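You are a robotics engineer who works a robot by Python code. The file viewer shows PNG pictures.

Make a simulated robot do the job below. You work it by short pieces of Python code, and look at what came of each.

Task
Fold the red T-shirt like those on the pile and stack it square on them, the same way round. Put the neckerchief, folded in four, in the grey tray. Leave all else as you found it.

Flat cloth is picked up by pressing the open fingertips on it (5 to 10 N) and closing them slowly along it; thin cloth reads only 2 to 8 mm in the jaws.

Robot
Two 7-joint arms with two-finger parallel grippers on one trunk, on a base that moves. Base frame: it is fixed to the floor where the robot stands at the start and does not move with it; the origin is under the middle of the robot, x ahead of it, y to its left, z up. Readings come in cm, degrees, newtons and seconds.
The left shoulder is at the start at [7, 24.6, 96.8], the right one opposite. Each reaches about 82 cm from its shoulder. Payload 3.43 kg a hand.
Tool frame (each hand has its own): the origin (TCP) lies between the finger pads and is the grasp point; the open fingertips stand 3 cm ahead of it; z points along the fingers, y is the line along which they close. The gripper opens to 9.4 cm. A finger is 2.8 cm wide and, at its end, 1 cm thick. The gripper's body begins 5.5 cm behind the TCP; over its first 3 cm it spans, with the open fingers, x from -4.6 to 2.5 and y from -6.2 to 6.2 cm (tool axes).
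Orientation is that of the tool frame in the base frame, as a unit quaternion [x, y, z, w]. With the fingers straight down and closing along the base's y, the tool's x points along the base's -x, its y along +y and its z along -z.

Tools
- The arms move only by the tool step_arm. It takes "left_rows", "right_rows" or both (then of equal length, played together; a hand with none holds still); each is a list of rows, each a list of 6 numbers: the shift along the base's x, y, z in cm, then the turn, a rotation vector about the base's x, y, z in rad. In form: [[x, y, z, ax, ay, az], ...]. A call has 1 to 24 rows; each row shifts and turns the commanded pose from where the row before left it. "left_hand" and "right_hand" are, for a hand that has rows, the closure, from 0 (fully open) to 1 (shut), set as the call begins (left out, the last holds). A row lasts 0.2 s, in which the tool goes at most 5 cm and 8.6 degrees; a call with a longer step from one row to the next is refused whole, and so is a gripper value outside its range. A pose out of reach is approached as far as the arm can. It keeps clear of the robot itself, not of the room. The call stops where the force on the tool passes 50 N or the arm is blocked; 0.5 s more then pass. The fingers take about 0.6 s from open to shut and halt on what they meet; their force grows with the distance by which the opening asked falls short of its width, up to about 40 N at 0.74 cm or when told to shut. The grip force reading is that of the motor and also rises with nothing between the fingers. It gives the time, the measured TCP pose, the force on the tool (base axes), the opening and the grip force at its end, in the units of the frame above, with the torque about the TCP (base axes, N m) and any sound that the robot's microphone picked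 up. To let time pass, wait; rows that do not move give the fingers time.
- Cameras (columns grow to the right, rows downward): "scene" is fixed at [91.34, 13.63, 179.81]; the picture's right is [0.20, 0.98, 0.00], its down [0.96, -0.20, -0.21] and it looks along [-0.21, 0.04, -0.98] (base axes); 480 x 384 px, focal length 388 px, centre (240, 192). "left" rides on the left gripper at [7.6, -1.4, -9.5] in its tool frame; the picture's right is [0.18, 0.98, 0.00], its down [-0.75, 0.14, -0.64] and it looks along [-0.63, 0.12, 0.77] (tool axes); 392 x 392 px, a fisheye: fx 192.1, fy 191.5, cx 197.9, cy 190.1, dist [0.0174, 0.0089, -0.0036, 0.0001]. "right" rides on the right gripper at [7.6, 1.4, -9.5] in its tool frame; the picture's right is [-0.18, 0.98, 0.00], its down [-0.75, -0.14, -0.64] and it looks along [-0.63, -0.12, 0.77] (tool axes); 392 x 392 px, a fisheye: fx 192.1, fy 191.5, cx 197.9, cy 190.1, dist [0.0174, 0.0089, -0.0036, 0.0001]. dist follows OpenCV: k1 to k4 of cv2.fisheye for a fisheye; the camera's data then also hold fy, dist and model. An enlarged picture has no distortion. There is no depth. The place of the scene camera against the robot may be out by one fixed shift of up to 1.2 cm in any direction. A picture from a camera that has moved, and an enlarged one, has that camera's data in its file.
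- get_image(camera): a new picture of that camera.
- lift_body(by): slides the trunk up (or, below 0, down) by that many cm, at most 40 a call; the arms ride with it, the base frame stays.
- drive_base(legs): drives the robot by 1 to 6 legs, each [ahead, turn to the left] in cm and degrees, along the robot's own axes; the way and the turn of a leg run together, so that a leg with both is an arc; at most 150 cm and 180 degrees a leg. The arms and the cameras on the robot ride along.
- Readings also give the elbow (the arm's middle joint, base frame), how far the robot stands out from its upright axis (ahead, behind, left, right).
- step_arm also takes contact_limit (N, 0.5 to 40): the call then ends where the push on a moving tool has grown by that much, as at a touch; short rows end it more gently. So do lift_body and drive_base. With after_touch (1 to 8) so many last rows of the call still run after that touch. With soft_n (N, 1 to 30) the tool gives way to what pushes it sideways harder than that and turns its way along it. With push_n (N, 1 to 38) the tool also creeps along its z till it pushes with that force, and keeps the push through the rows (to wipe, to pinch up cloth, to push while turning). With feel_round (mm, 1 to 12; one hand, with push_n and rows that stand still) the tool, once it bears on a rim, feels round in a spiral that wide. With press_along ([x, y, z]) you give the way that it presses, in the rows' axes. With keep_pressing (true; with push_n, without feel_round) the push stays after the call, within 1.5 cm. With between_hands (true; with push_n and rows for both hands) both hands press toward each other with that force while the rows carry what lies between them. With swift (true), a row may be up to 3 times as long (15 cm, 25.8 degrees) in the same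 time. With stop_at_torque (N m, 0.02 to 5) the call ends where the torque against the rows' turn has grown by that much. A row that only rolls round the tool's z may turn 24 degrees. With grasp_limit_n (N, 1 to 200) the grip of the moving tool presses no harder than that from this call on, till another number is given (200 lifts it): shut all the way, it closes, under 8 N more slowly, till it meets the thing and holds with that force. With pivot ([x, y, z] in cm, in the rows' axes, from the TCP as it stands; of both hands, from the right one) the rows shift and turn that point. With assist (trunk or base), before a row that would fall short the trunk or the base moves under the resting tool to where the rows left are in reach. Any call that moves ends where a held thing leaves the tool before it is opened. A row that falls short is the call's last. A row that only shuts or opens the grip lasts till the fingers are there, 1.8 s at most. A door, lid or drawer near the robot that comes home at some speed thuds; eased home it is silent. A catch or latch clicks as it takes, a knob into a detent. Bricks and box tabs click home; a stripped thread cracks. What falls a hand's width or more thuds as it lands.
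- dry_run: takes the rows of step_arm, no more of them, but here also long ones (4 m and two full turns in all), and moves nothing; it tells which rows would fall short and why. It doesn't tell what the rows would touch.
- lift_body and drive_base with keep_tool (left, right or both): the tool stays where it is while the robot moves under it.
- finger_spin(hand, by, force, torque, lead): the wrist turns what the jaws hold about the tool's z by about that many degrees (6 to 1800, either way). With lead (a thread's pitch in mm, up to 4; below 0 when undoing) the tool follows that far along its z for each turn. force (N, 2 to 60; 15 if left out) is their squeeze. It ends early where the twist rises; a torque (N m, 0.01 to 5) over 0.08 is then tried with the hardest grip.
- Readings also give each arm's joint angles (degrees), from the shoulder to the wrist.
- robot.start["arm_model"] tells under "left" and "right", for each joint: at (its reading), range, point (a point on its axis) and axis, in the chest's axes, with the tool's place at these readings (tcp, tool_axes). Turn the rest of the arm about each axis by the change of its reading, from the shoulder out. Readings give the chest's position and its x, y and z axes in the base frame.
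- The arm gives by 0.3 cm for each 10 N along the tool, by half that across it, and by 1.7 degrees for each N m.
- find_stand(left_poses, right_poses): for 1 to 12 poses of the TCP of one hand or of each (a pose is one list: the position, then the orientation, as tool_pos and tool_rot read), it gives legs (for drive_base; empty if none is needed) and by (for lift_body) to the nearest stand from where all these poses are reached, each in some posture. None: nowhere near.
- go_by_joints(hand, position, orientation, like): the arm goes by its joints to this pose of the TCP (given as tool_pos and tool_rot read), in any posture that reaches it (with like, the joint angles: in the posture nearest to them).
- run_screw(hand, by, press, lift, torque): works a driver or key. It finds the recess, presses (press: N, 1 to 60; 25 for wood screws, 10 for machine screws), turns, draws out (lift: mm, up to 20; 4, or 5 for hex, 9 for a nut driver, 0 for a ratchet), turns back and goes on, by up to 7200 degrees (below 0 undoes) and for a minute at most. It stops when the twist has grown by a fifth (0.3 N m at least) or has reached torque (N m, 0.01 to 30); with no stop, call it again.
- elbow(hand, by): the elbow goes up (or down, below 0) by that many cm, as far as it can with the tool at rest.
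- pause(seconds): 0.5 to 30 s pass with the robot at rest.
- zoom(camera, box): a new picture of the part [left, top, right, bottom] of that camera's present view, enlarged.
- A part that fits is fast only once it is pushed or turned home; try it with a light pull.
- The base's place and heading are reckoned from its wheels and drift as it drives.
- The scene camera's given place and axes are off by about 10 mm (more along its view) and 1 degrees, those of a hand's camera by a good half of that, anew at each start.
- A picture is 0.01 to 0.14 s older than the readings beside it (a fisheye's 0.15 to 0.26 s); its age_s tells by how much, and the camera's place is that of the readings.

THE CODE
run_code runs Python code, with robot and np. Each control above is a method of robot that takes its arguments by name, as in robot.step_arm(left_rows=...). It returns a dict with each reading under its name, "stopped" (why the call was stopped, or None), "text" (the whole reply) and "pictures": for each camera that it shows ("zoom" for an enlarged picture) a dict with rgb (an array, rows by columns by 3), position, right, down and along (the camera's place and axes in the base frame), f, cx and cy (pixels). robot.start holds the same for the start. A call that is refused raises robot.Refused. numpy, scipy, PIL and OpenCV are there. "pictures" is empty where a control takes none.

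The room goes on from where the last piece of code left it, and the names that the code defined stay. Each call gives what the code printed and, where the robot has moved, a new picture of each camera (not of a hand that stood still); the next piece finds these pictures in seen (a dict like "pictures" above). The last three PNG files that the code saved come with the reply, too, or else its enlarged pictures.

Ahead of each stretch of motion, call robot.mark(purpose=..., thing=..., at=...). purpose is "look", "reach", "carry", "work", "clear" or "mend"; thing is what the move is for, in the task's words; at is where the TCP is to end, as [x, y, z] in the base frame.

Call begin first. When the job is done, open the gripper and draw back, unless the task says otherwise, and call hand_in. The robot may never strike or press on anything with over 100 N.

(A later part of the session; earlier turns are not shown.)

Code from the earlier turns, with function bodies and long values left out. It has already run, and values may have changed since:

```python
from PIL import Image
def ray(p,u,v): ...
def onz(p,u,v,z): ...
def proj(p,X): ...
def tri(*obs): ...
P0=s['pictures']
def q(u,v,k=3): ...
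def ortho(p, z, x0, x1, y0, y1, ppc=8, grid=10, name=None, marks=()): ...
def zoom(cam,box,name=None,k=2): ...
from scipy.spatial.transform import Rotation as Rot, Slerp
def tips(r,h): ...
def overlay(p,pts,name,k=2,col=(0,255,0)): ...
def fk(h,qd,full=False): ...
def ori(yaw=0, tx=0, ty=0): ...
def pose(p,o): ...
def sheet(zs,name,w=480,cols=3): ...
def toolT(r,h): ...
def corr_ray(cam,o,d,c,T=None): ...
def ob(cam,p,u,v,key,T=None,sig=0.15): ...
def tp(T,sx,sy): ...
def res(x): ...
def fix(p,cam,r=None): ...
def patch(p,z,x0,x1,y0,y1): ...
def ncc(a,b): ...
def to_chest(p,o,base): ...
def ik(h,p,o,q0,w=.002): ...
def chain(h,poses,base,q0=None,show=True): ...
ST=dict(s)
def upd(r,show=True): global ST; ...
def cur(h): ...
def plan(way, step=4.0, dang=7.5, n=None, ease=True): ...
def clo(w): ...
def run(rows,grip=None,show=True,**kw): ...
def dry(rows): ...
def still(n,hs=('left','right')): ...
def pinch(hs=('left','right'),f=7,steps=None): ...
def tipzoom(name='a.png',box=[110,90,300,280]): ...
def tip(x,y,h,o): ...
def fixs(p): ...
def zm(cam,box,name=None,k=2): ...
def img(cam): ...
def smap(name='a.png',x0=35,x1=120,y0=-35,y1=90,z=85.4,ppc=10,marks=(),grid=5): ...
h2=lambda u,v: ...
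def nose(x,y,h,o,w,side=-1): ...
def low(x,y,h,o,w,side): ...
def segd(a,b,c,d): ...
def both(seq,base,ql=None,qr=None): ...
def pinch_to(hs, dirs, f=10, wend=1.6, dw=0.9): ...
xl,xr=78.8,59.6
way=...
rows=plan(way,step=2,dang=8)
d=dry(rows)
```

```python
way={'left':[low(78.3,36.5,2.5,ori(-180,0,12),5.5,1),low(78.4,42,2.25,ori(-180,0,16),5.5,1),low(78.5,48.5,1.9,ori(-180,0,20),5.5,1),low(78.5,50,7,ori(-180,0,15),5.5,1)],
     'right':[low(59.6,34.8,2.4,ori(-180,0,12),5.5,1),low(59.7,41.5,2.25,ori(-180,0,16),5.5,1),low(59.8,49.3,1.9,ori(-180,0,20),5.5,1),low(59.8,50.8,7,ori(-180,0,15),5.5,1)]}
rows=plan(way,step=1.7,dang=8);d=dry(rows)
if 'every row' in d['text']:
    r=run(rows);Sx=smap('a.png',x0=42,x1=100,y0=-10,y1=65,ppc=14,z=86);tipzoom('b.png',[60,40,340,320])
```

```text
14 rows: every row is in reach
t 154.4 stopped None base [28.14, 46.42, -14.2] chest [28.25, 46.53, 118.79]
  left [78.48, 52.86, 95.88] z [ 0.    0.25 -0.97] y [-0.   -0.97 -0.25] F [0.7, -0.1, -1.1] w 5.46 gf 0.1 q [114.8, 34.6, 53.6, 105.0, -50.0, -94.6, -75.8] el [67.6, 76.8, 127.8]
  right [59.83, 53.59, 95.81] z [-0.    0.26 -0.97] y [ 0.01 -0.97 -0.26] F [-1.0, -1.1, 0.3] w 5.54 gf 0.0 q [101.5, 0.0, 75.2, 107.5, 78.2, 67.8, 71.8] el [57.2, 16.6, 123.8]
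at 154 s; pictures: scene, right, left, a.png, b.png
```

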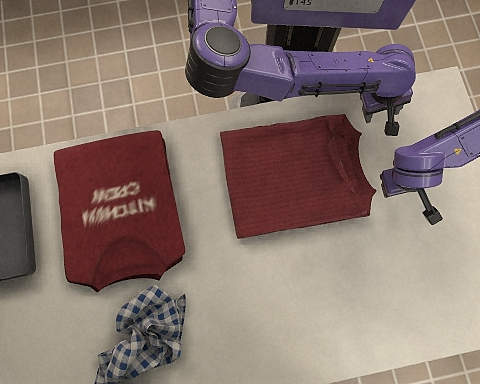

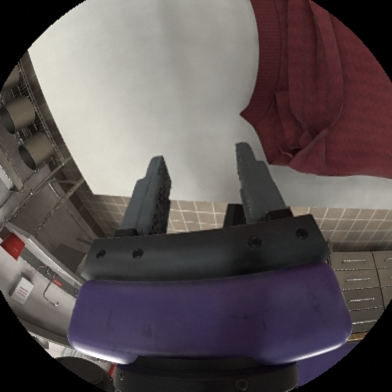

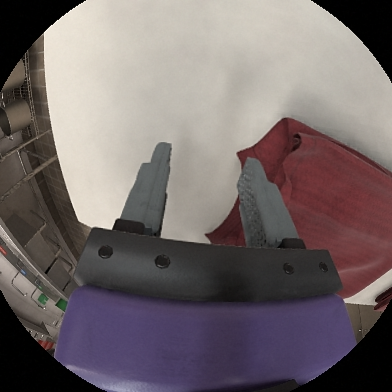

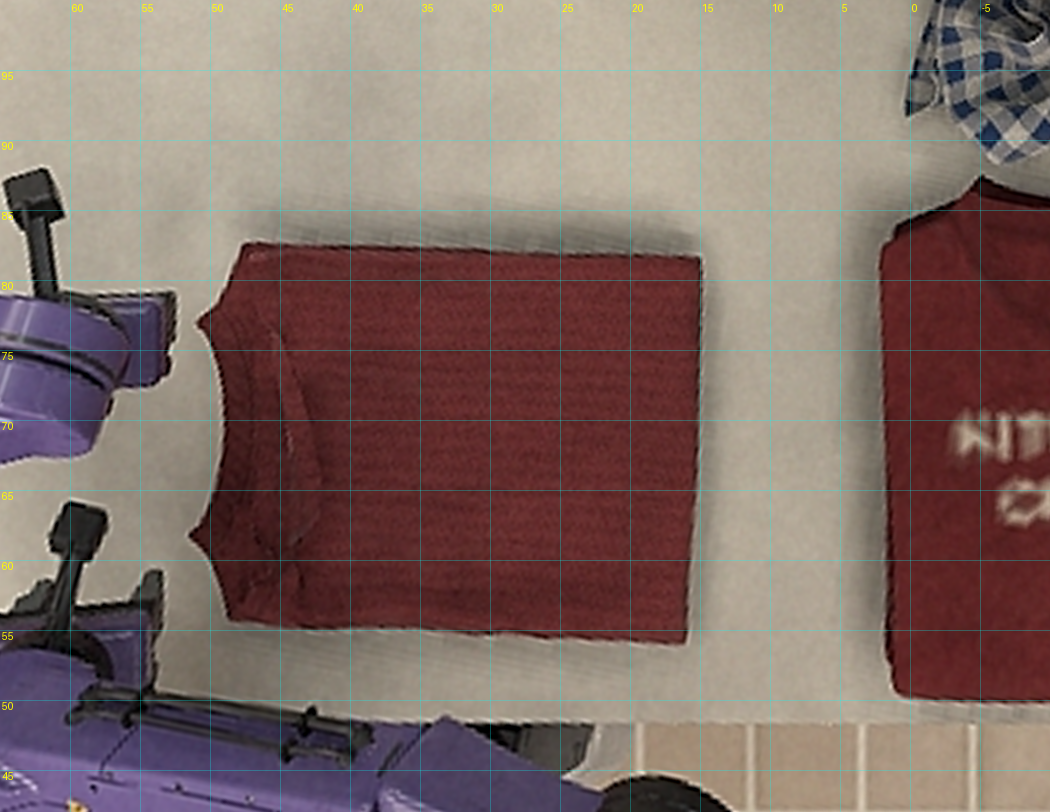

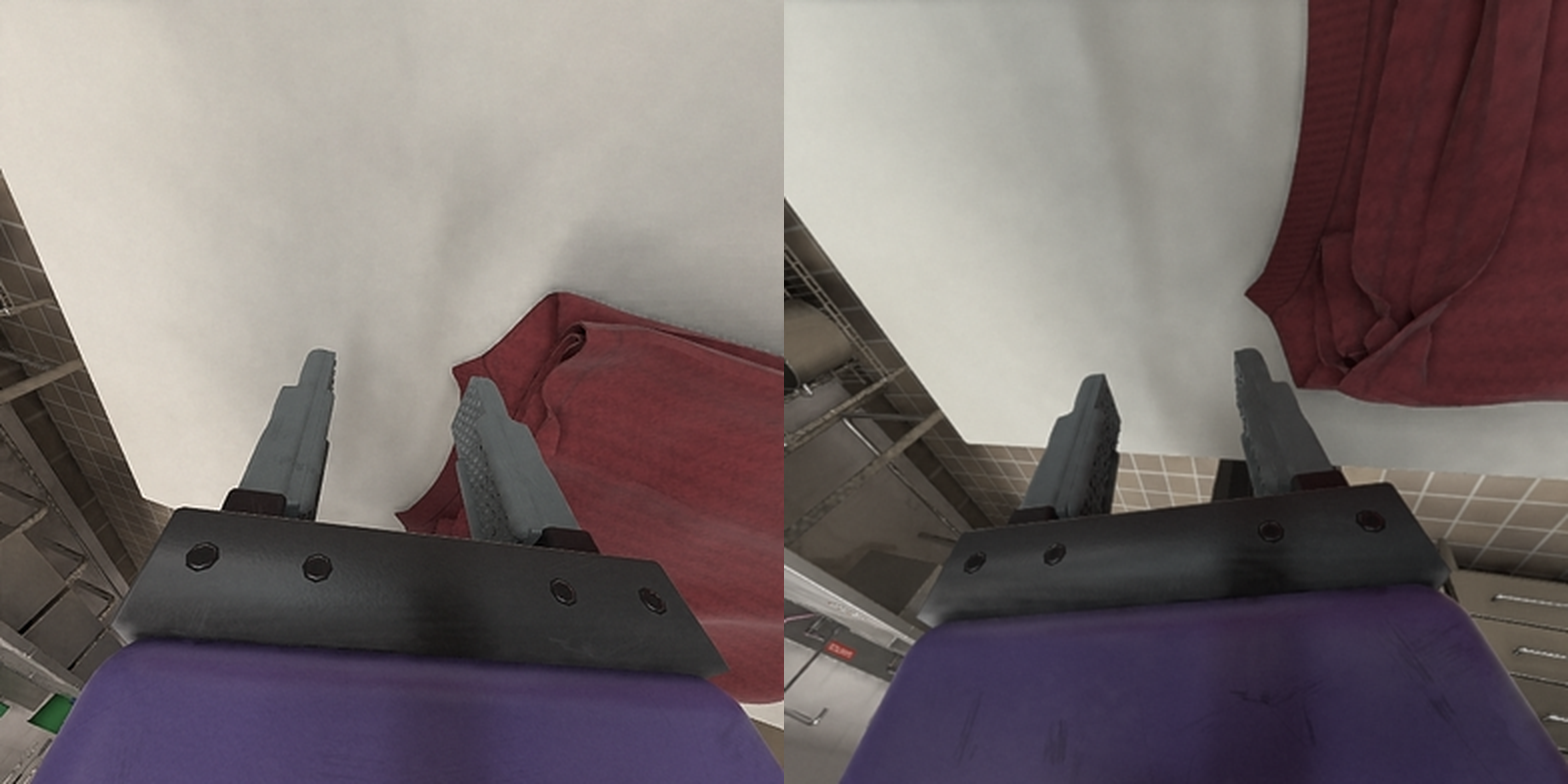

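```python
A=zm('scene',[290,105,400,225],'a.png');B=zm('right',[230,10,380,190],'b.png');C=zm('left',[200,100,350,250],'c.png')
```

```text
at 154 s; pictures: a.png, b.png, c.png
```

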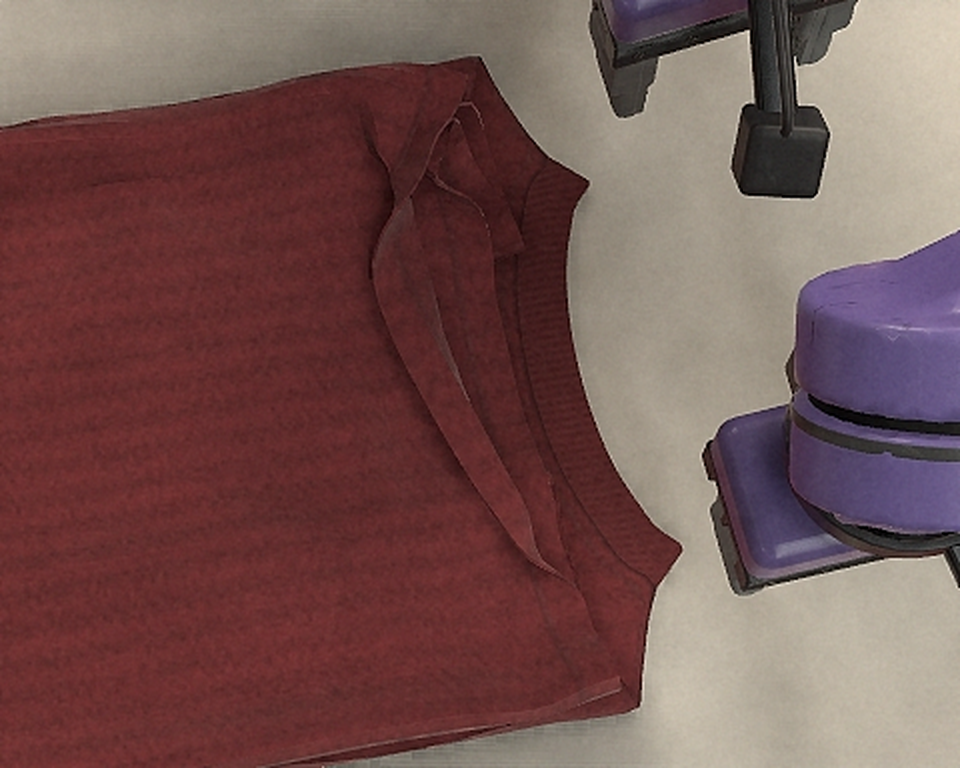

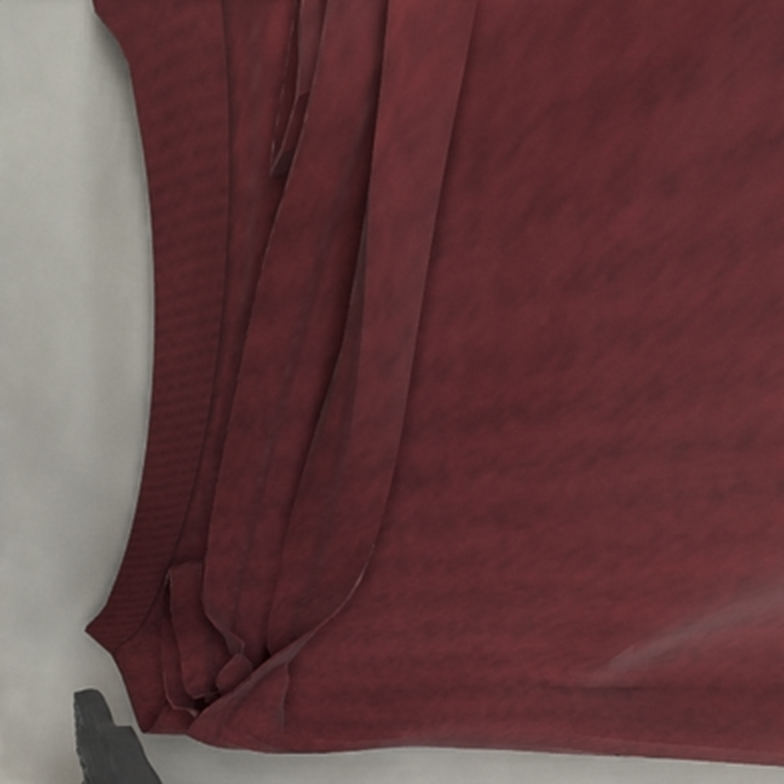

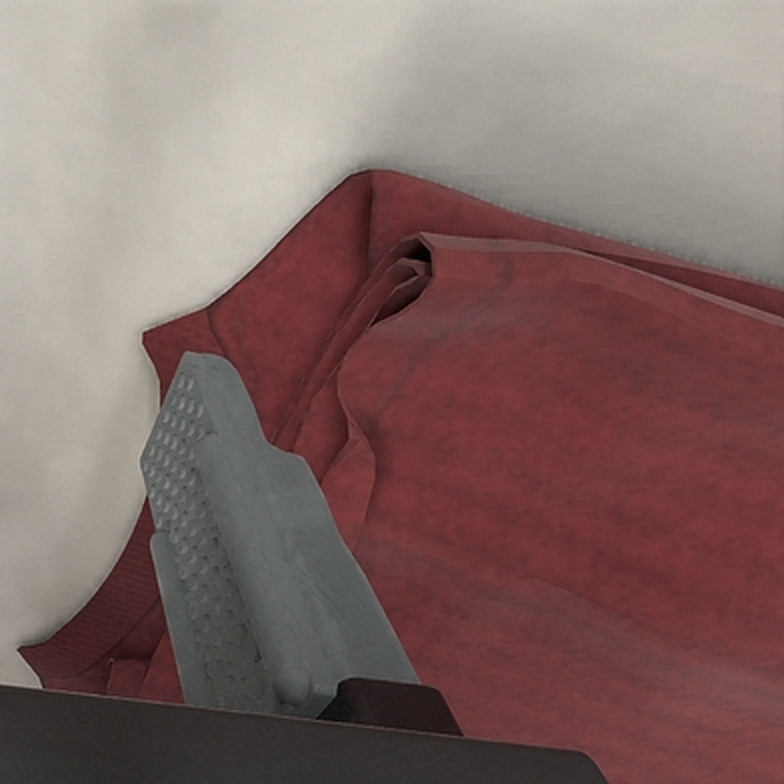

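```python
for n,a,b in [('curl',(372,270),(362,575)),('crease',(432,175),(268,655)),('flap',(523,250),(168,572)),('collarN',(589,182),(85,631)),('cornerN',(479,57),(145,733)),('hemcornerN',(476,70),(190,738))]:
    print(n,tri((A,*h2(*a)),(B,*h2(*b))))
for n,a,b in [('collarF',(682,548),(142,333)),('cornerF',(640,706),(370,170)),('hemcornerF',(622,682),(424,234)),('curlend',(556,573),(357,440)),('collarN',(589,182),(20,648))]:
    print(n,tri((A,*h2(*a)),(C,*h2(*b))))
ortho(A,86.2,52,86,36,54,ppc=28,grid=2,name='a.png')
```

```text
curl (array([63.36271726, 41.90422421, 87.24482149]), [0.69, 0.69])
crease (array([61.01919137, 44.63227431, 89.09542997]), [0.33, 0.33])
flap (array([63.72039582, 48.28254865, 86.02366685]), [0.4, 0.4])
collarN (array([61.52507763, 51.72944941, 85.98941258]), [0.35, 0.35])
cornerN (array([55.9515077 , 48.55908589, 86.91398396]), [0.22, 0.22])
hemcornerN (array([57.79144046, 47.00644842, 90.243288  ]), [0.14, 0.14])
collarF (array([76.97110752, 51.31787373, 85.57119061]), [0.09, 0.09])
cornerF (array([82.6314359 , 47.76406083, 86.15893715]), [0.12, 0.12])
hemcornerF (array([81.93915217, 46.63983484, 88.06336232]), [0.02, 0.02])
curlend (array([77.18627903, 45.46100674, 88.13046982]), [0.24, 0.24])
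collarN (array([61.76323895, 51.80270467, 85.51105718]), [0.05, 0.05])
at 154 s; pictures: a.png
```

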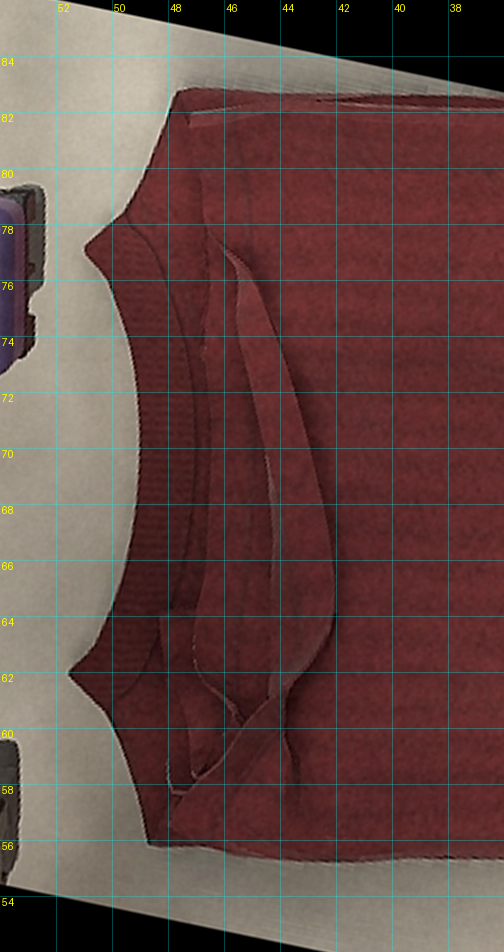

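```python
robot.mark(purpose='reach',thing='red T-shirt',at=[78.7,44.7,88.5])
def ax(a): # frame turned with the packet (2 degrees)
    return Rot.from_euler('z',-2,degrees=True)*a
op=ax(ori(-180,0,-4.5));W=5.8
way={'left':[tip(78.7,46,6.5,ax(ori(-180,0,0))),tip(78.7,44.6,4,op),tip(78.7,44.6,1.5,op)],
     'right':[tip(60.1,47,7,ax(ori(-180,0,0))),tip(60.1,45.5,4.5,op),tip(60.1,45.5,1.5,op)]}
rows=plan(way,step=2,dang=7);d=dry(rows)
if 'every row' in d['text']:
    r=run(rows,grip=dict(left=W,right=W));tipzoom('b.png',[110,70,290,250])
```

```text
8 rows: every row is in reach
t 156.5 stopped None base [28.14, 46.42, -14.2] chest [28.25, 46.53, 118.68]
  left [78.75, 44.82, 89.46] z [-0.   -0.07 -1.  ] y [-0.03 -1.    0.07] F [0.2, -0.7, 0.0] w 5.77 gf 0.1 q [101.1, 32.5, 60.1, 99.4, -63.0, -72.0, -84.8] el [69.2, 75.21, 122.2]
  right [60.13, 45.75, 89.46] z [-0.01 -0.08 -1.  ] y [-0.03 -1.    0.08] F [0.2, -0.6, 0.3] w 5.81 gf 0.0 q [105.5, -3.5, 63.0, 106.7, 77.5, 75.2, 70.6] el [57.2, 18.2, 125.1]
at 157 s; pictures: scene, right, left, b.png
```

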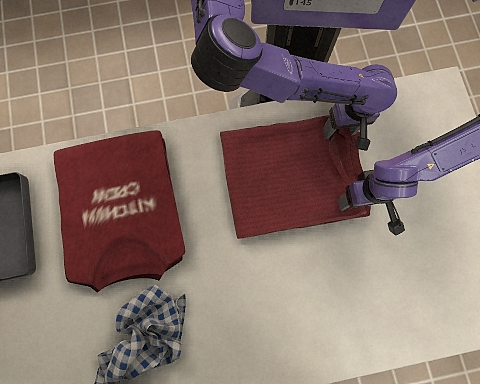

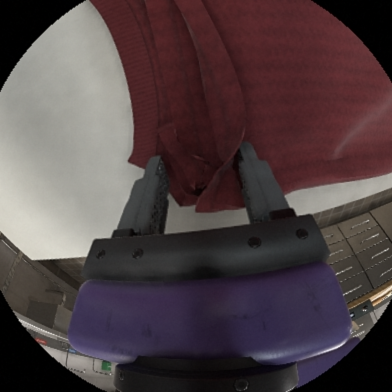

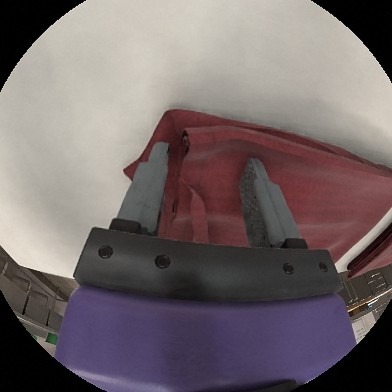

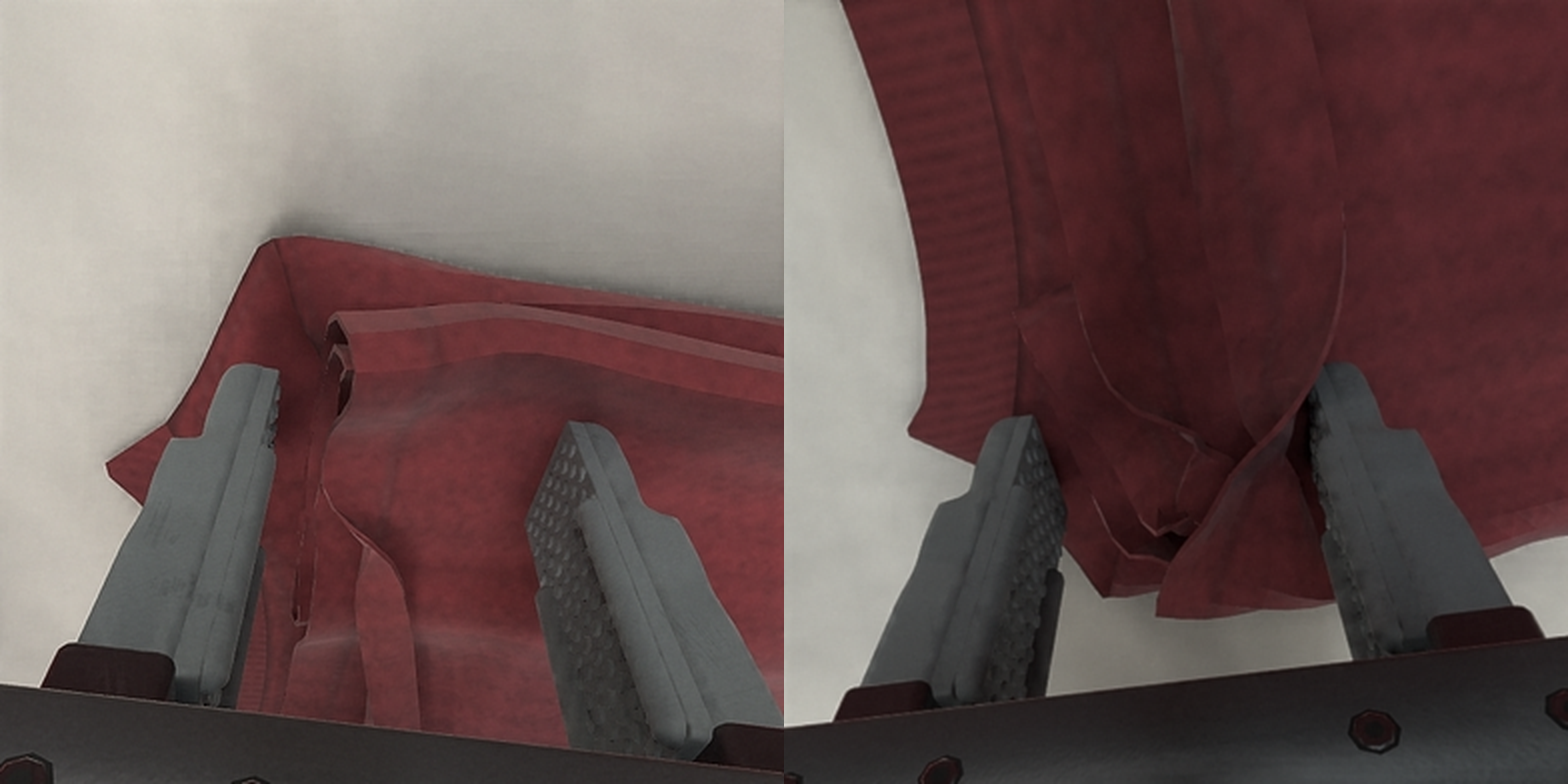

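```python
robot.mark(purpose='work',thing='red T-shirt',at=[78.7,42.6,88.6])
T0={h:np.array(ST[h+'_ft_torque']) for h in('left','right')};F0={h:np.array(ST[h+'_contact_force']) for h in T0};print(T0)
r=run({h:np.tile([0,0,-.3,0,0,0],(2,1)) for h in T0},show=False)
r=run(still(5),push_n=10)
def bal():
    for h in T0: print(h,'F',(np.array(ST[h+'_contact_force'])-F0[h]).round(1),'T',(np.array(ST[h+'_ft_torque'])-T0[h]).round(2),'w',ST[h+'_grip_width'],ST[h+'_tool_pos'],'lean',np.degrees(np.arcsin(cur(h)[1].as_matrix()[1,2])).round(1))
bal()
```

```text
{'left': array([0.09, 0.01, 0.02]), 'right': array([0.07, 0.04, 0.01])}
t 158.8 stopped None base [28.14, 46.42, -14.2] chest [28.11, 46.51, 118.7]
  left [78.72, 44.77, 88.54] z [ 0.   -0.08 -1.  ] y [-0.03 -1.    0.08] F [0.3, 0.5, 7.7] w 5.77 gf 0.1 q [100.0, 32.2, 59.7, 98.9, -64.5, -70.4, -85.2] el [69.3, 75.1, 121.7]
  right [60.06, 45.74, 88.47] z [-0.   -0.08 -1.  ] y [-0.03 -1.    0.08] F [0.2, -0.7, 8.7] w 5.85 gf 0.0 q [104.4, -4.3, 62.0, 105.9, 76.7, 74.6, 71.2] el [57.3, 18.5, 124.5]
left F [0.1 1.2 7.7] T [-0.18 -0.06  0.02] w 5.77 [78.72, 44.77, 88.54] lean -4.4
right F [ 0.  -0.1  8.4] T [-0.12  0.    0.  ] w 5.85 [60.06, 45.74, 88.47] lean -4.7
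at 159 s; pictures: scene, right, left
```

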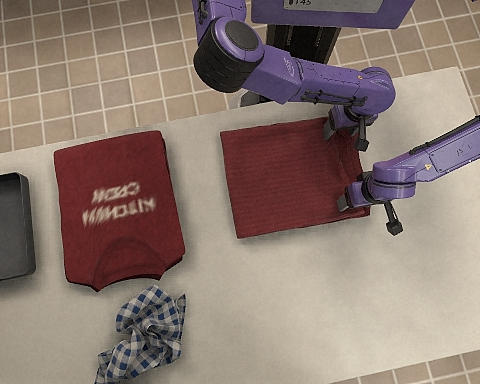

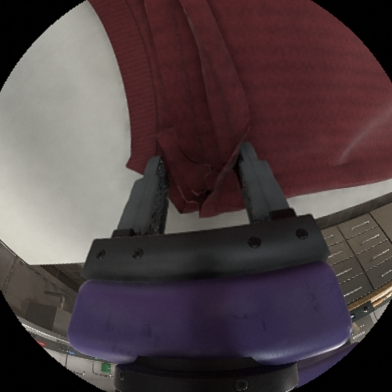

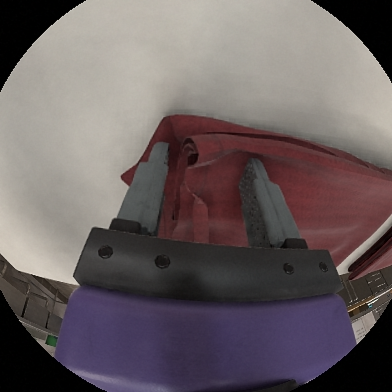

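```python
def share(h):
    F=np.array(ST[h+'_contact_force'])-F0[h];T=np.array(ST[h+'_ft_torque'])-T0[h];M=cur(h)[1].as_matrix()
    Tt=T-np.cross(.03*M[:,2],F);return Tt[0]/max(F[2],2)/((ST[h+'_grip_width']+1)/200)
dz={'left':.68,'right':.62}
for w in (5.8,4.95,4.1,3.3,2.5):
    rows={}
    for h in T0:
        p,oo=cur(h);M=oo.as_matrix();w0=ST[h+'_grip_width']
        inner=p+3*M[:,2]+w0/2*M[:,1]
        on=ax(ori(-180,0,-np.degrees(np.arcsin(dz[h]/(w+1)))));Mn=on.as_matrix()
        pn=inner-3*Mn[:,2]-w/2*Mn[:,1]
        rows[h]=np.array([[*(pn-p),*(on*oo.inv()).as_rotvec()],[0]*6])
    r=run(rows,grip={h:w for h in T0} if w<5.7 else None,push_n=10,show=False);print('--',w,r['time_s']);bal()
    for h in T0:
        sh=share(h);print(h,'share',round(sh,2));dz[h]=float(np.clip(dz[h]-.1*sh,.45,.85))
tipzoom('b.png',[110,70,290,250])
```

```text
-- 5.8 163.3
left F [ 0.2  1.1 10.3] T [0.02 0.02 0.07] w 5.77 [78.72, 44.83, 88.54] lean -5.5
right F [ 0.3  0.5 10.9] T [-0.01 -0.03 -0.01] w 5.81 [60.05, 45.76, 88.47] lean -5.2
left share 0.05
right share 0.01
-- 4.95 164.8
left F [ 0.3  2.  10.4] T [0.   0.04 0.  ] w 4.8 [78.68, 44.49, 88.55] lean -6.6
right F [0.5 2.2 8.2] T [-0.04 -0.02 -0.02] w 4.84 [60.03, 45.46, 88.48] lean -5.8
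left share -0.08
right share -0.34
-- 4.1 166.1
left F [ 1.1  2.5 10.1] T [ 0.03  0.08 -0.02] w 4.1 [78.63, 44.21, 88.57] lean -7.6
right F [-0.4  1.8 11.2] T [ 0.05 -0.07  0.  ] w 3.9 [60.0, 45.11, 88.48] lean -7.4
left share -0.02
right share 0.15
-- 3.3 166.9
left F [-0.5  2.7 10.6] T [ 0.03 -0.04 -0.01] w 3.16 [78.66, 44.01, 88.56] lean -8.9
right F [1.2 2.3 7.9] T [ 0.01 -0.01 -0.02] w 3.16 [59.97, 44.97, 88.49] lean -8.3
left share -0.0
right share -0.15
-- 2.5 168.2
left F [-0.4  2.7  9.5] T [ 0.    0.06 -0.01] w 2.34 [78.6, 43.71, 88.58] lean -11.5
right F [0.3 2.8 9.5] T [ 0.   -0.07 -0.01] w 2.42 [60.02, 44.73, 88.5] lean -10.5
left share -0.14
right share -0.19
at 168 s; pictures: scene, right, left, b.png
```

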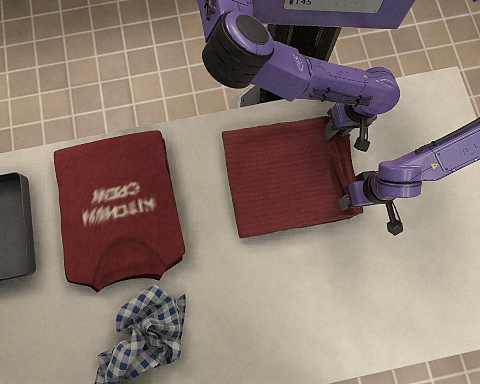

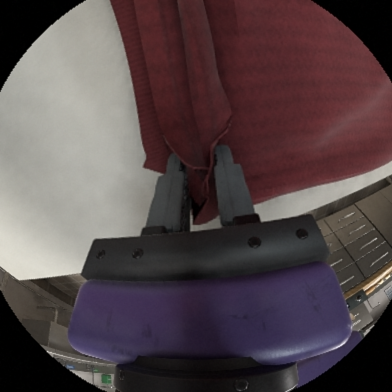

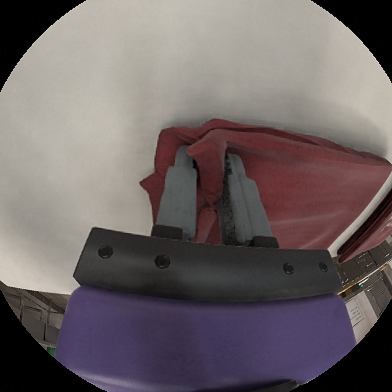

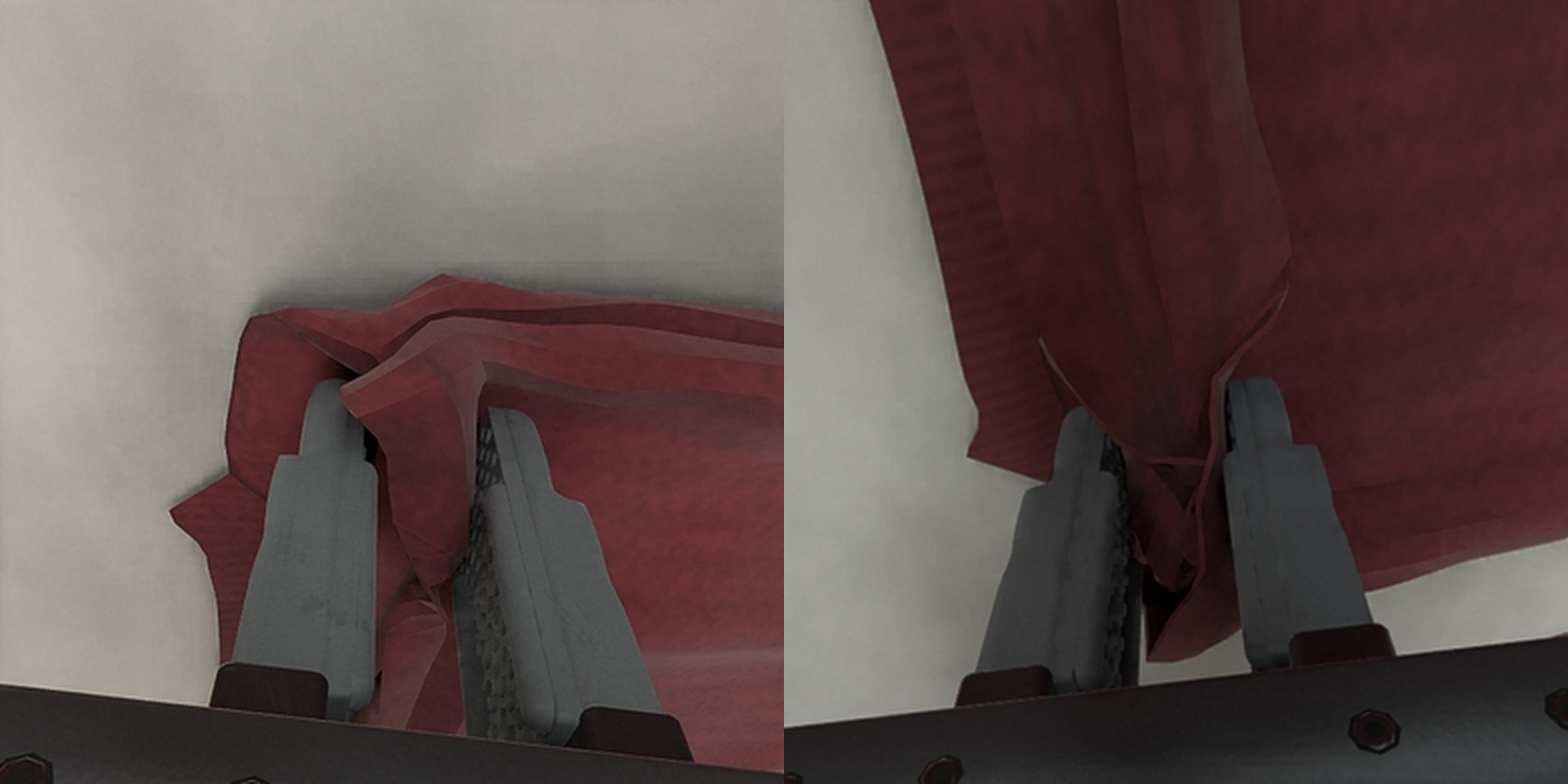

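```python
r=run(still(3),grip=dict(left=0,right=0),push_n=10)
pl,pr=cur('left')[0],cur('right')[0]
robot.mark(purpose='carry',thing='red T-shirt',at=(pl+[0,-1,8]).tolist())
ol=ax(ori(-180,0,-14))
rows=plan({'left':[(pl+[0,-1,8],ol)],'right':[(pr+[0,-1,8],ol)]},step=1.6)
r=run(rows);tipzoom('a.png',[60,40,340,320]);zm('scene',[210,90,410,250],'b.png')
```

```text
t 169.7 stopped None base [28.14, 46.42, -14.2] chest [28.09, 46.5, 118.69]
  left [78.59, 43.61, 88.64] z [-0.   -0.21 -0.98] y [-0.03 -0.98  0.21] F [1.0, -1.1, 10.2] w 0.9 gf 34.5 q [98.1, 35.6, 61.6, 100.4, -66.7, -63.1, -89.6] el [69.0, 76.6, 120.8]
  right [60.03, 44.58, 88.51] z [-0.   -0.19 -0.98] y [-0.04 -0.98  0.19] F [1.7, 0.3, 10.3] w 0.86 gf 36.0 q [106.2, -7.3, 60.6, 104.3, 77.8, 79.5, 69.4] el [57.2, 20.1, 125.2]
t 171.6 stopped None base [28.14, 46.42, -14.2] chest [28.27, 46.49, 118.74]
  left [78.67, 42.66, 96.12] z [-0.01 -0.23 -0.97] y [-0.03 -0.97  0.23] F [-0.4, -0.4, -1.1] w 0.86 gf 33.3 q [105.5, 37.0, 65.2, 102.8, -56.9, -70.5, -88.0] el [68.3, 77.4, 124.2]
  right [60.14, 43.57, 96.15] z [-0.02 -0.24 -0.97] y [-0.03 -0.97  0.24] F [1.0, 0.1, -0.9] w 0.82 gf 35.0 q [115.4, -3.7, 67.0, 107.3, 83.7, 89.3, 61.6] el [55.6, 18.8, 130.0]
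at 172 s; pictures: scene, right, left, a.png, b.png
```

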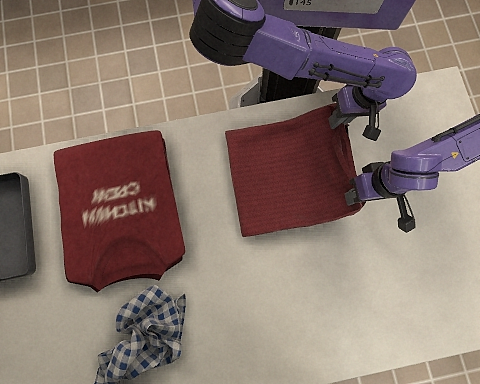

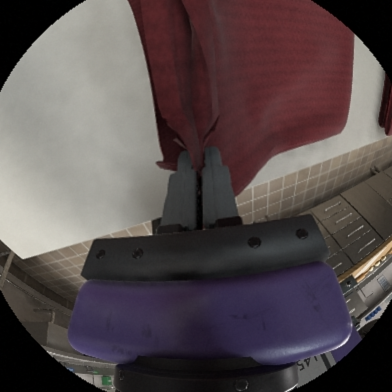

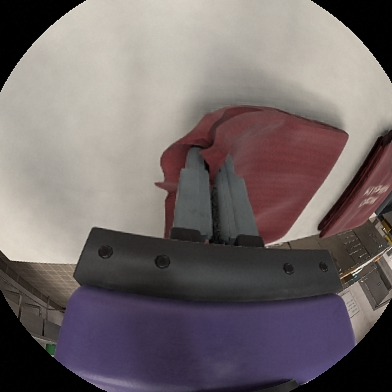

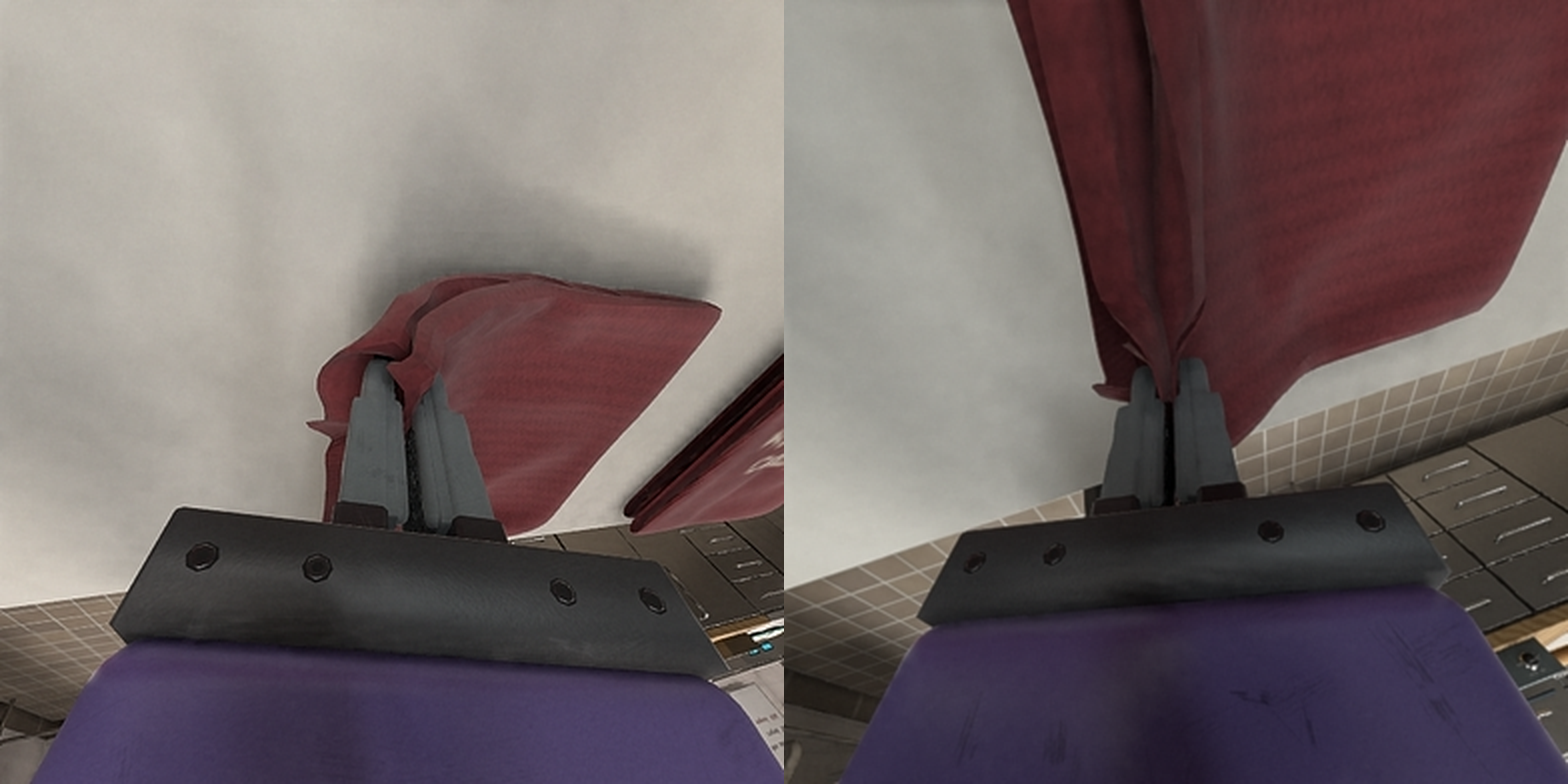

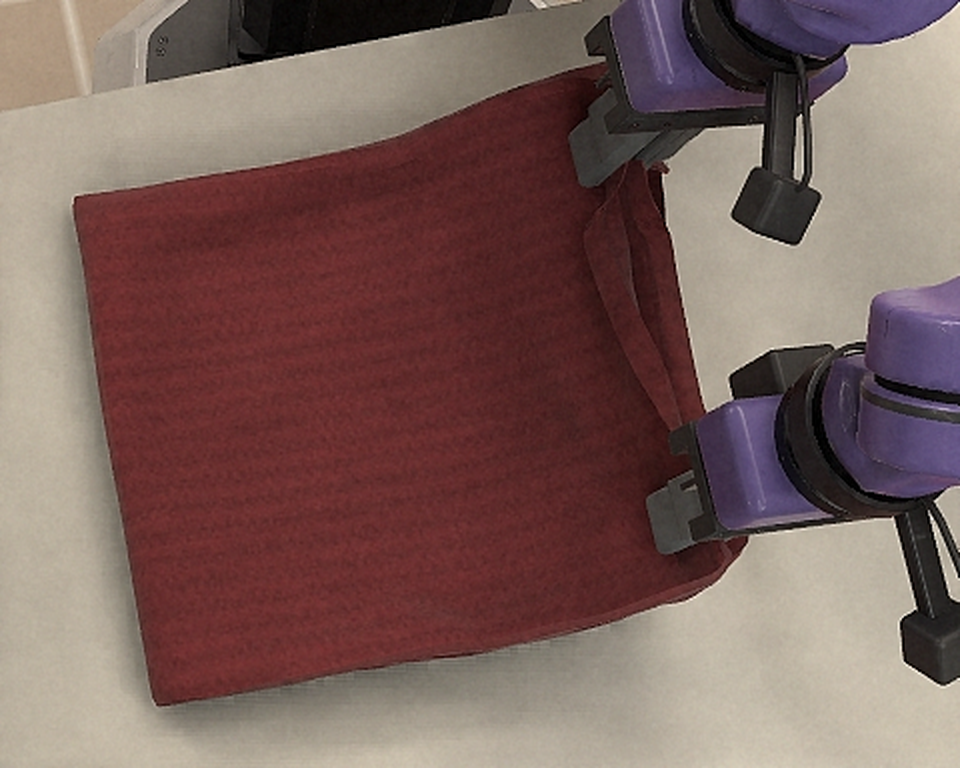

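```python
tl=cur('left')[0]+3*cur('left')[1].as_matrix()[:,2];tr=cur('right')[0]+3*cur('right')[1].as_matrix()[:,2]
SP=np.linalg.norm(tl-tr);print(tl,tr,SP,np.degrees(np.arctan2(*(tl-tr)[1::-1])))
def bar(cx,cy,h,psi,lean,sp=None):
    # both fingertip pairs on a level bar; psi: bearing of the left hand from the middle; lean>0: fingers toward psi-90
    sp=sp or SP;u=np.array([np.cos(np.radians(psi)),np.sin(np.radians(psi))])
    oo=Rot.from_euler('z',psi,degrees=True)*ori(-180,0,-lean)
    return tip(cx+u[0]*sp/2,cy+u[1]*sp/2,h,oo),tip(cx-u[0]*sp/2,cy-u[1]*sp/2,h,oo)
def barway(L_):
    b=[bar(*a) for a in L_];return {'left':[x[0] for x in b],'right':[x[1] for x in b]}
way=barway([(69.2,36,18,-2.5,16),(68.8,27,28,-2.5,18),(68.3,25,33,3,20),(67.5,28,35,22,20),(67,31,36,40,20),(66.5,34,36,58,20),(66.5,36.5,36,76,20)])
rows=plan(way,step=2.8,dang=6);d=dry(rows)
```

```text
[78.63571929 41.9690565  93.20085254] [60.08650114 42.83820864 93.24111374] 18.56961336031111 -2.682719668586775
26 rows: every row is in reach
at 172 s; pictures: scene
```

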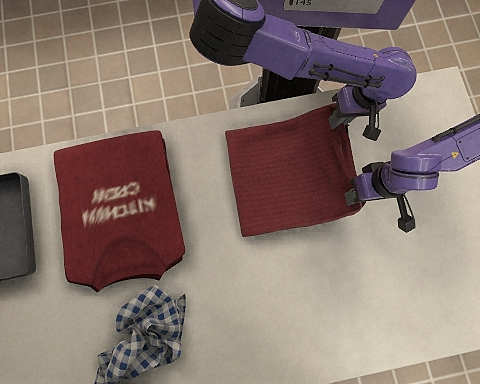

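```python
robot.mark(purpose='carry',thing='red T-shirt',at=way['left'][-1][0].tolist())
r=run(rows);print(r['stands out'])
```

```text
t 179.1 stopped None base [28.14, 46.42, -14.2] chest [28.25, 46.49, 118.74]
  left [67.73, 45.76, 123.8] z [ 0.33 -0.08 -0.94] y [ 0.91 -0.23  0.34] F [2.0, -1.5, -2.2] w 0.82 gf 31.0 q [156.7, 36.3, 65.9, 118.3, -25.8, -95.7, 9.9] el [55.5, 80.4, 141.2]
  right [63.21, 27.73, 123.83] z [ 0.33 -0.09 -0.94] y [ 0.91 -0.23  0.35] F [0.7, 0.2, 0.0] w 0.78 gf 33.1 q [146.6, 39.9, 75.9, 118.7, 86.2, 104.3, -48.7] el [38.3, 1.6, 138.4]
[41.0, 27.0, 47.0, 48.0]
at 179 s; pictures: scene, right, left
```

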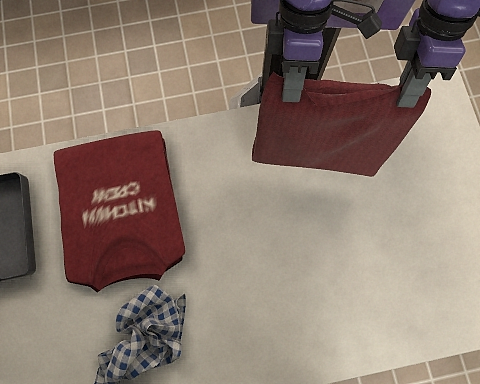

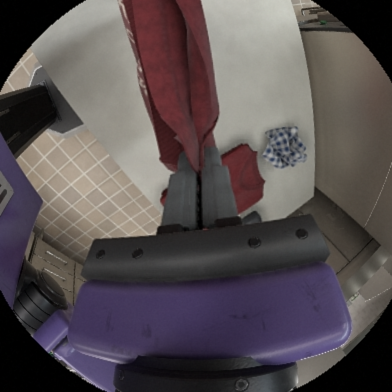

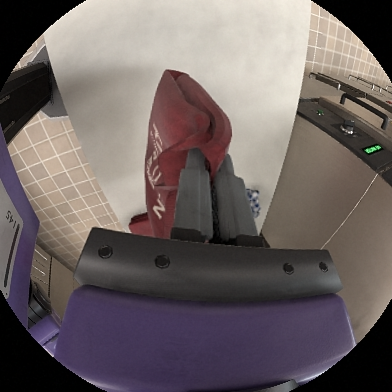

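```python
seq=[bar(50,-11.7,32,90,10),bar(63,-11.7,21,90,0),bar(77,-11.7,6,90,-15),bar(91,-11.7,5.5,90,22)]
for base in [(22,0,-10,118.7),(23,-4,-5,118.7)]:
    print(base);both(seq,base)
```

```text
(22, 0, -10, 118.7)
left [ 49.  -2. 120.] err 0.00 [162.  24.  72. 124.  -9. -89.  27.] d 35 elbow [ 44.  31. 145.]
right [ 49. -21. 120.] err 0.00 [149.  58.  75. 135.  92. 111. -62.] d 30 elbow [ 30. -50. 133.]
   clearance [[49.0, 49.0, 47.0], [37.0, 19.0, 19.0], [34.0, 19.0, 19.0]]
left [ 63.  -2. 109.] err 0.00 [138.  23.  58. 111. -27. -82.  12.] d 40 elbow [ 54.  28. 138.]
right [ 63. -21. 109.] err 0.00 [127.  42.  65. 113.  85.  98. -67.] d 40 elbow [ 41. -46. 132.]
   clearance [[49.0, 50.0, 50.0], [45.0, 19.0, 19.0], [44.0, 19.0, 19.0]]
left [78. -2. 94.] err 0.00 [103.  11.  55.  64. -23. -93. -12.] d 56 elbow [ 62.  21. 123.]
right [ 78. -21.  94.] err 0.00 [ 98.  10.  60.  53.  88. 104. -97.] d 59 elbow [ 53. -33. 121.]
   clearance [[49.0, 48.0, 49.0], [44.0, 19.0, 19.0], [44.0, 19.0, 19.0]]
left [90. -2. 93.] err 0.00 [106.   8.  46.  63. -60. -59. -11.] d 56 elbow [ 61.  20. 124.]
right [ 90. -21.  93.] err 0.00 [ 93.  11.  67.  51.  77.  65. -75.] d 59 elbow [ 53. -33. 119.]
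   clearance [[49.0, 47.0, 48.0], [44.0, 19.0, 19.0], [44.0, 19.0, 19.0]]
(23, -4, -5, 118.7)
left [ 49.  -2. 120.] err 0.00 [162.  29.  73. 128.  -9. -90.  24.] d 33 elbow [ 42.  30. 144.]
right [ 49. -21. 120.] err 0.00 [150.  57.  79. 138.  95. 111. -52.] d 28 elbow [ 36. -53. 134.]
   clearance [[49.0, 47.0, 44.0], [38.0, 19.0, 19.0], [34.0, 19.0, 19.0]]
left [ 63.  -2. 109.] err 0.00 [137.  25.  59. 114. -28. -83.   9.] d 39 elbow [ 53.  28. 138.]
right [ 63. -21. 109.] err 0.00 [129.  44.  65. 118.  86.  97. -58.] d 37 elbow [ 45. -49. 132.]
   clearance [[49.0, 49.0, 49.0], [45.0, 19.0, 19.0], [44.0, 19.0, 19.0]]
left [78. -2. 94.] err 0.00 [103.  11.  56.  66. -24. -93. -15.] d 56 elbow [ 61.  20. 123.]
right [ 78. -21.  94.] err 0.00 [100.  17.  60.  65.  89. 100. -86.] d 56 elbow [ 55. -38. 122.]
   clearance [[49.0, 48.0, 48.0], [46.0, 19.0, 19.0], [46.0, 19.0, 19.0]]
left [90. -2. 93.] err 0.00 [105.   7.  48.  65. -62. -59. -14.] d 56 elbow [ 61.  19. 124.]
right [ 90. -21.  93.] err 0.00 [ 96.  18.  65.  64.  72.  65. -63.] d 56 elbow [ 55. -38. 120.]
   clearance [[49.0, 48.0, 48.0], [46.0, 19.0, 19.0], [46.0, 19.0, 19.0]]
at 179 s; pictures: none, as the robot has not moved
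```

```python
robot.mark(purpose='carry',thing='red T-shirt',at=[60.5,3.5,123.8])
r=upd(robot.drive_base(legs=[[0,-82],[46,0],[0,88]]))
Sx=img('scene');Lx=img('left');Rx=img('right')
a=ortho(Lx,85,40,120,-65,35,ppc=7,grid=5);b=ortho(Rx,85,40,120,-65,35,ppc=7,grid=5)
im=Image.new('RGB',(1410,560));im.paste(a,(0,0));im.paste(b,(710,0));im.save('a.png')
```

```text
t 190.5 stopped None base [24.43, 0.82, -8.9] chest [24.48, 0.84, 118.74]
  left [63.83, 3.83, 123.75] z [ 0.34 -0.05 -0.94] y [ 0.93 -0.14  0.35] F [2.5, -0.6, -2.0] w 0.74 gf 28.9 q [157.0, 36.4, 65.7, 118.7, -26.3, -95.0, 9.8] el [48.3, 37.2, 141.2]
  right [61.03, -14.58, 123.82] z [ 0.34 -0.05 -0.94] y [ 0.93 -0.14  0.34] F [0.6, 0.4, 0.3] w 0.74 gf 31.8 q [146.5, 40.2, 76.0, 118.7, 86.3, 104.2, -49.0] el [38.7, -43.0, 138.3]
at 192 s; pictures: scene, right, left, a.png
```

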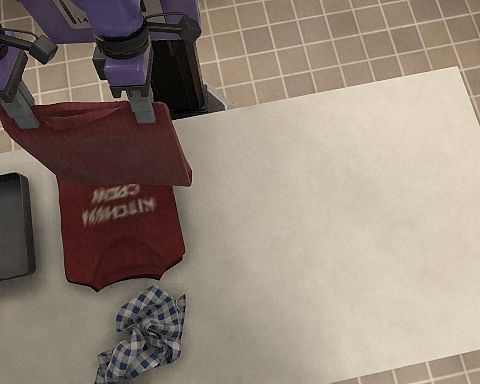

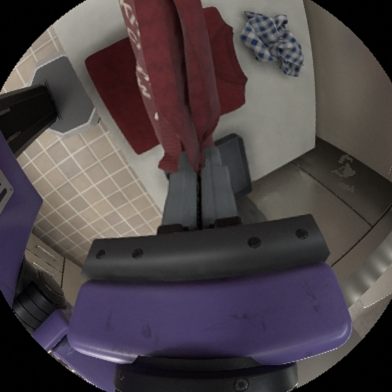

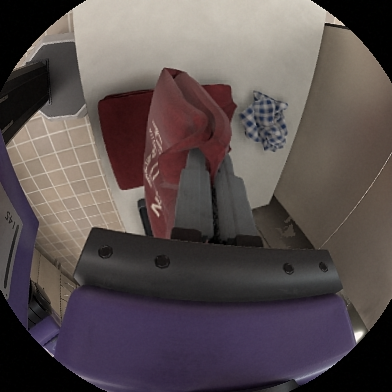

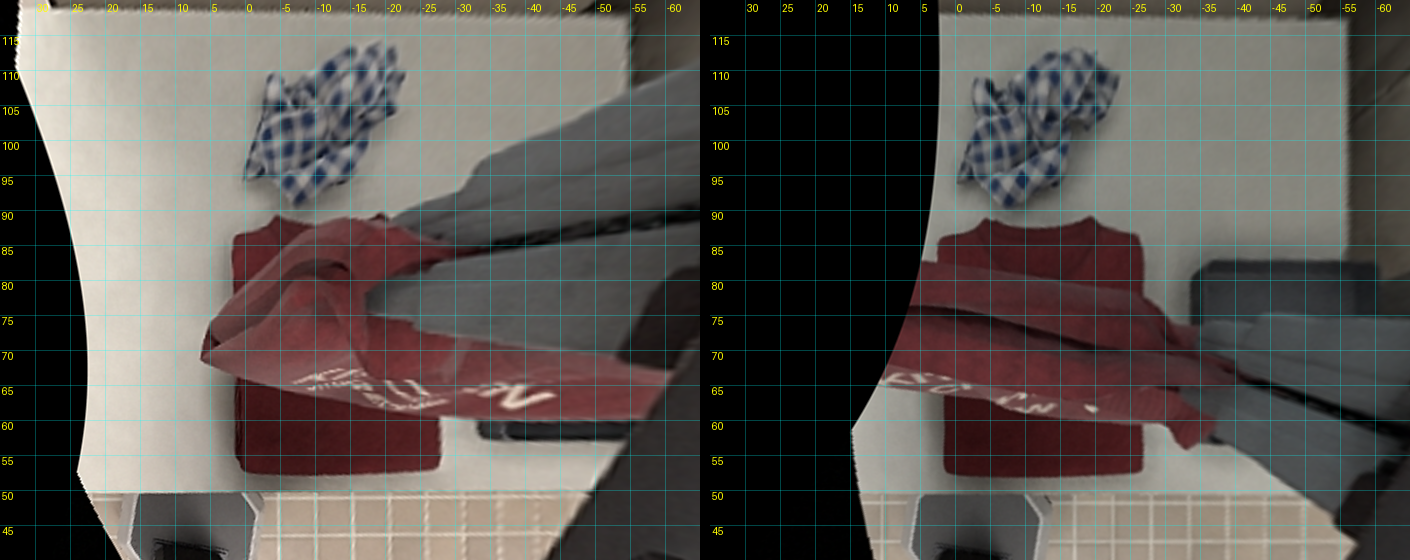

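```python
DR=np.array([3.0,.3,0.])
Zs=zm('scene',[0,70,210,238]);overlay(Zs,tips(ST,'left')+tips(ST,'right'),'b.png')
Zr=zm('right',[70,0,270,170]);
DR0=DR.copy();DR=np.zeros(3);S0z=fixs(P0['scene']);DR=DR0
a=ortho(Rx,87.8,44,94,-32,8,ppc=12,grid=5);b=ortho(Lx,87.8,44,94,-32,8,ppc=12,grid=5);c=ortho(fixs(P0['scene']),87.8,44,94,-32,8,ppc=12,grid=5)
im=Image.new('RGB',(1460,600));im.paste(b,(0,0));im.paste(a,(490,0));im.paste(c,(980,0));im.save('a.png')
```

```text
at 196 s; pictures: b.png, a.png
```

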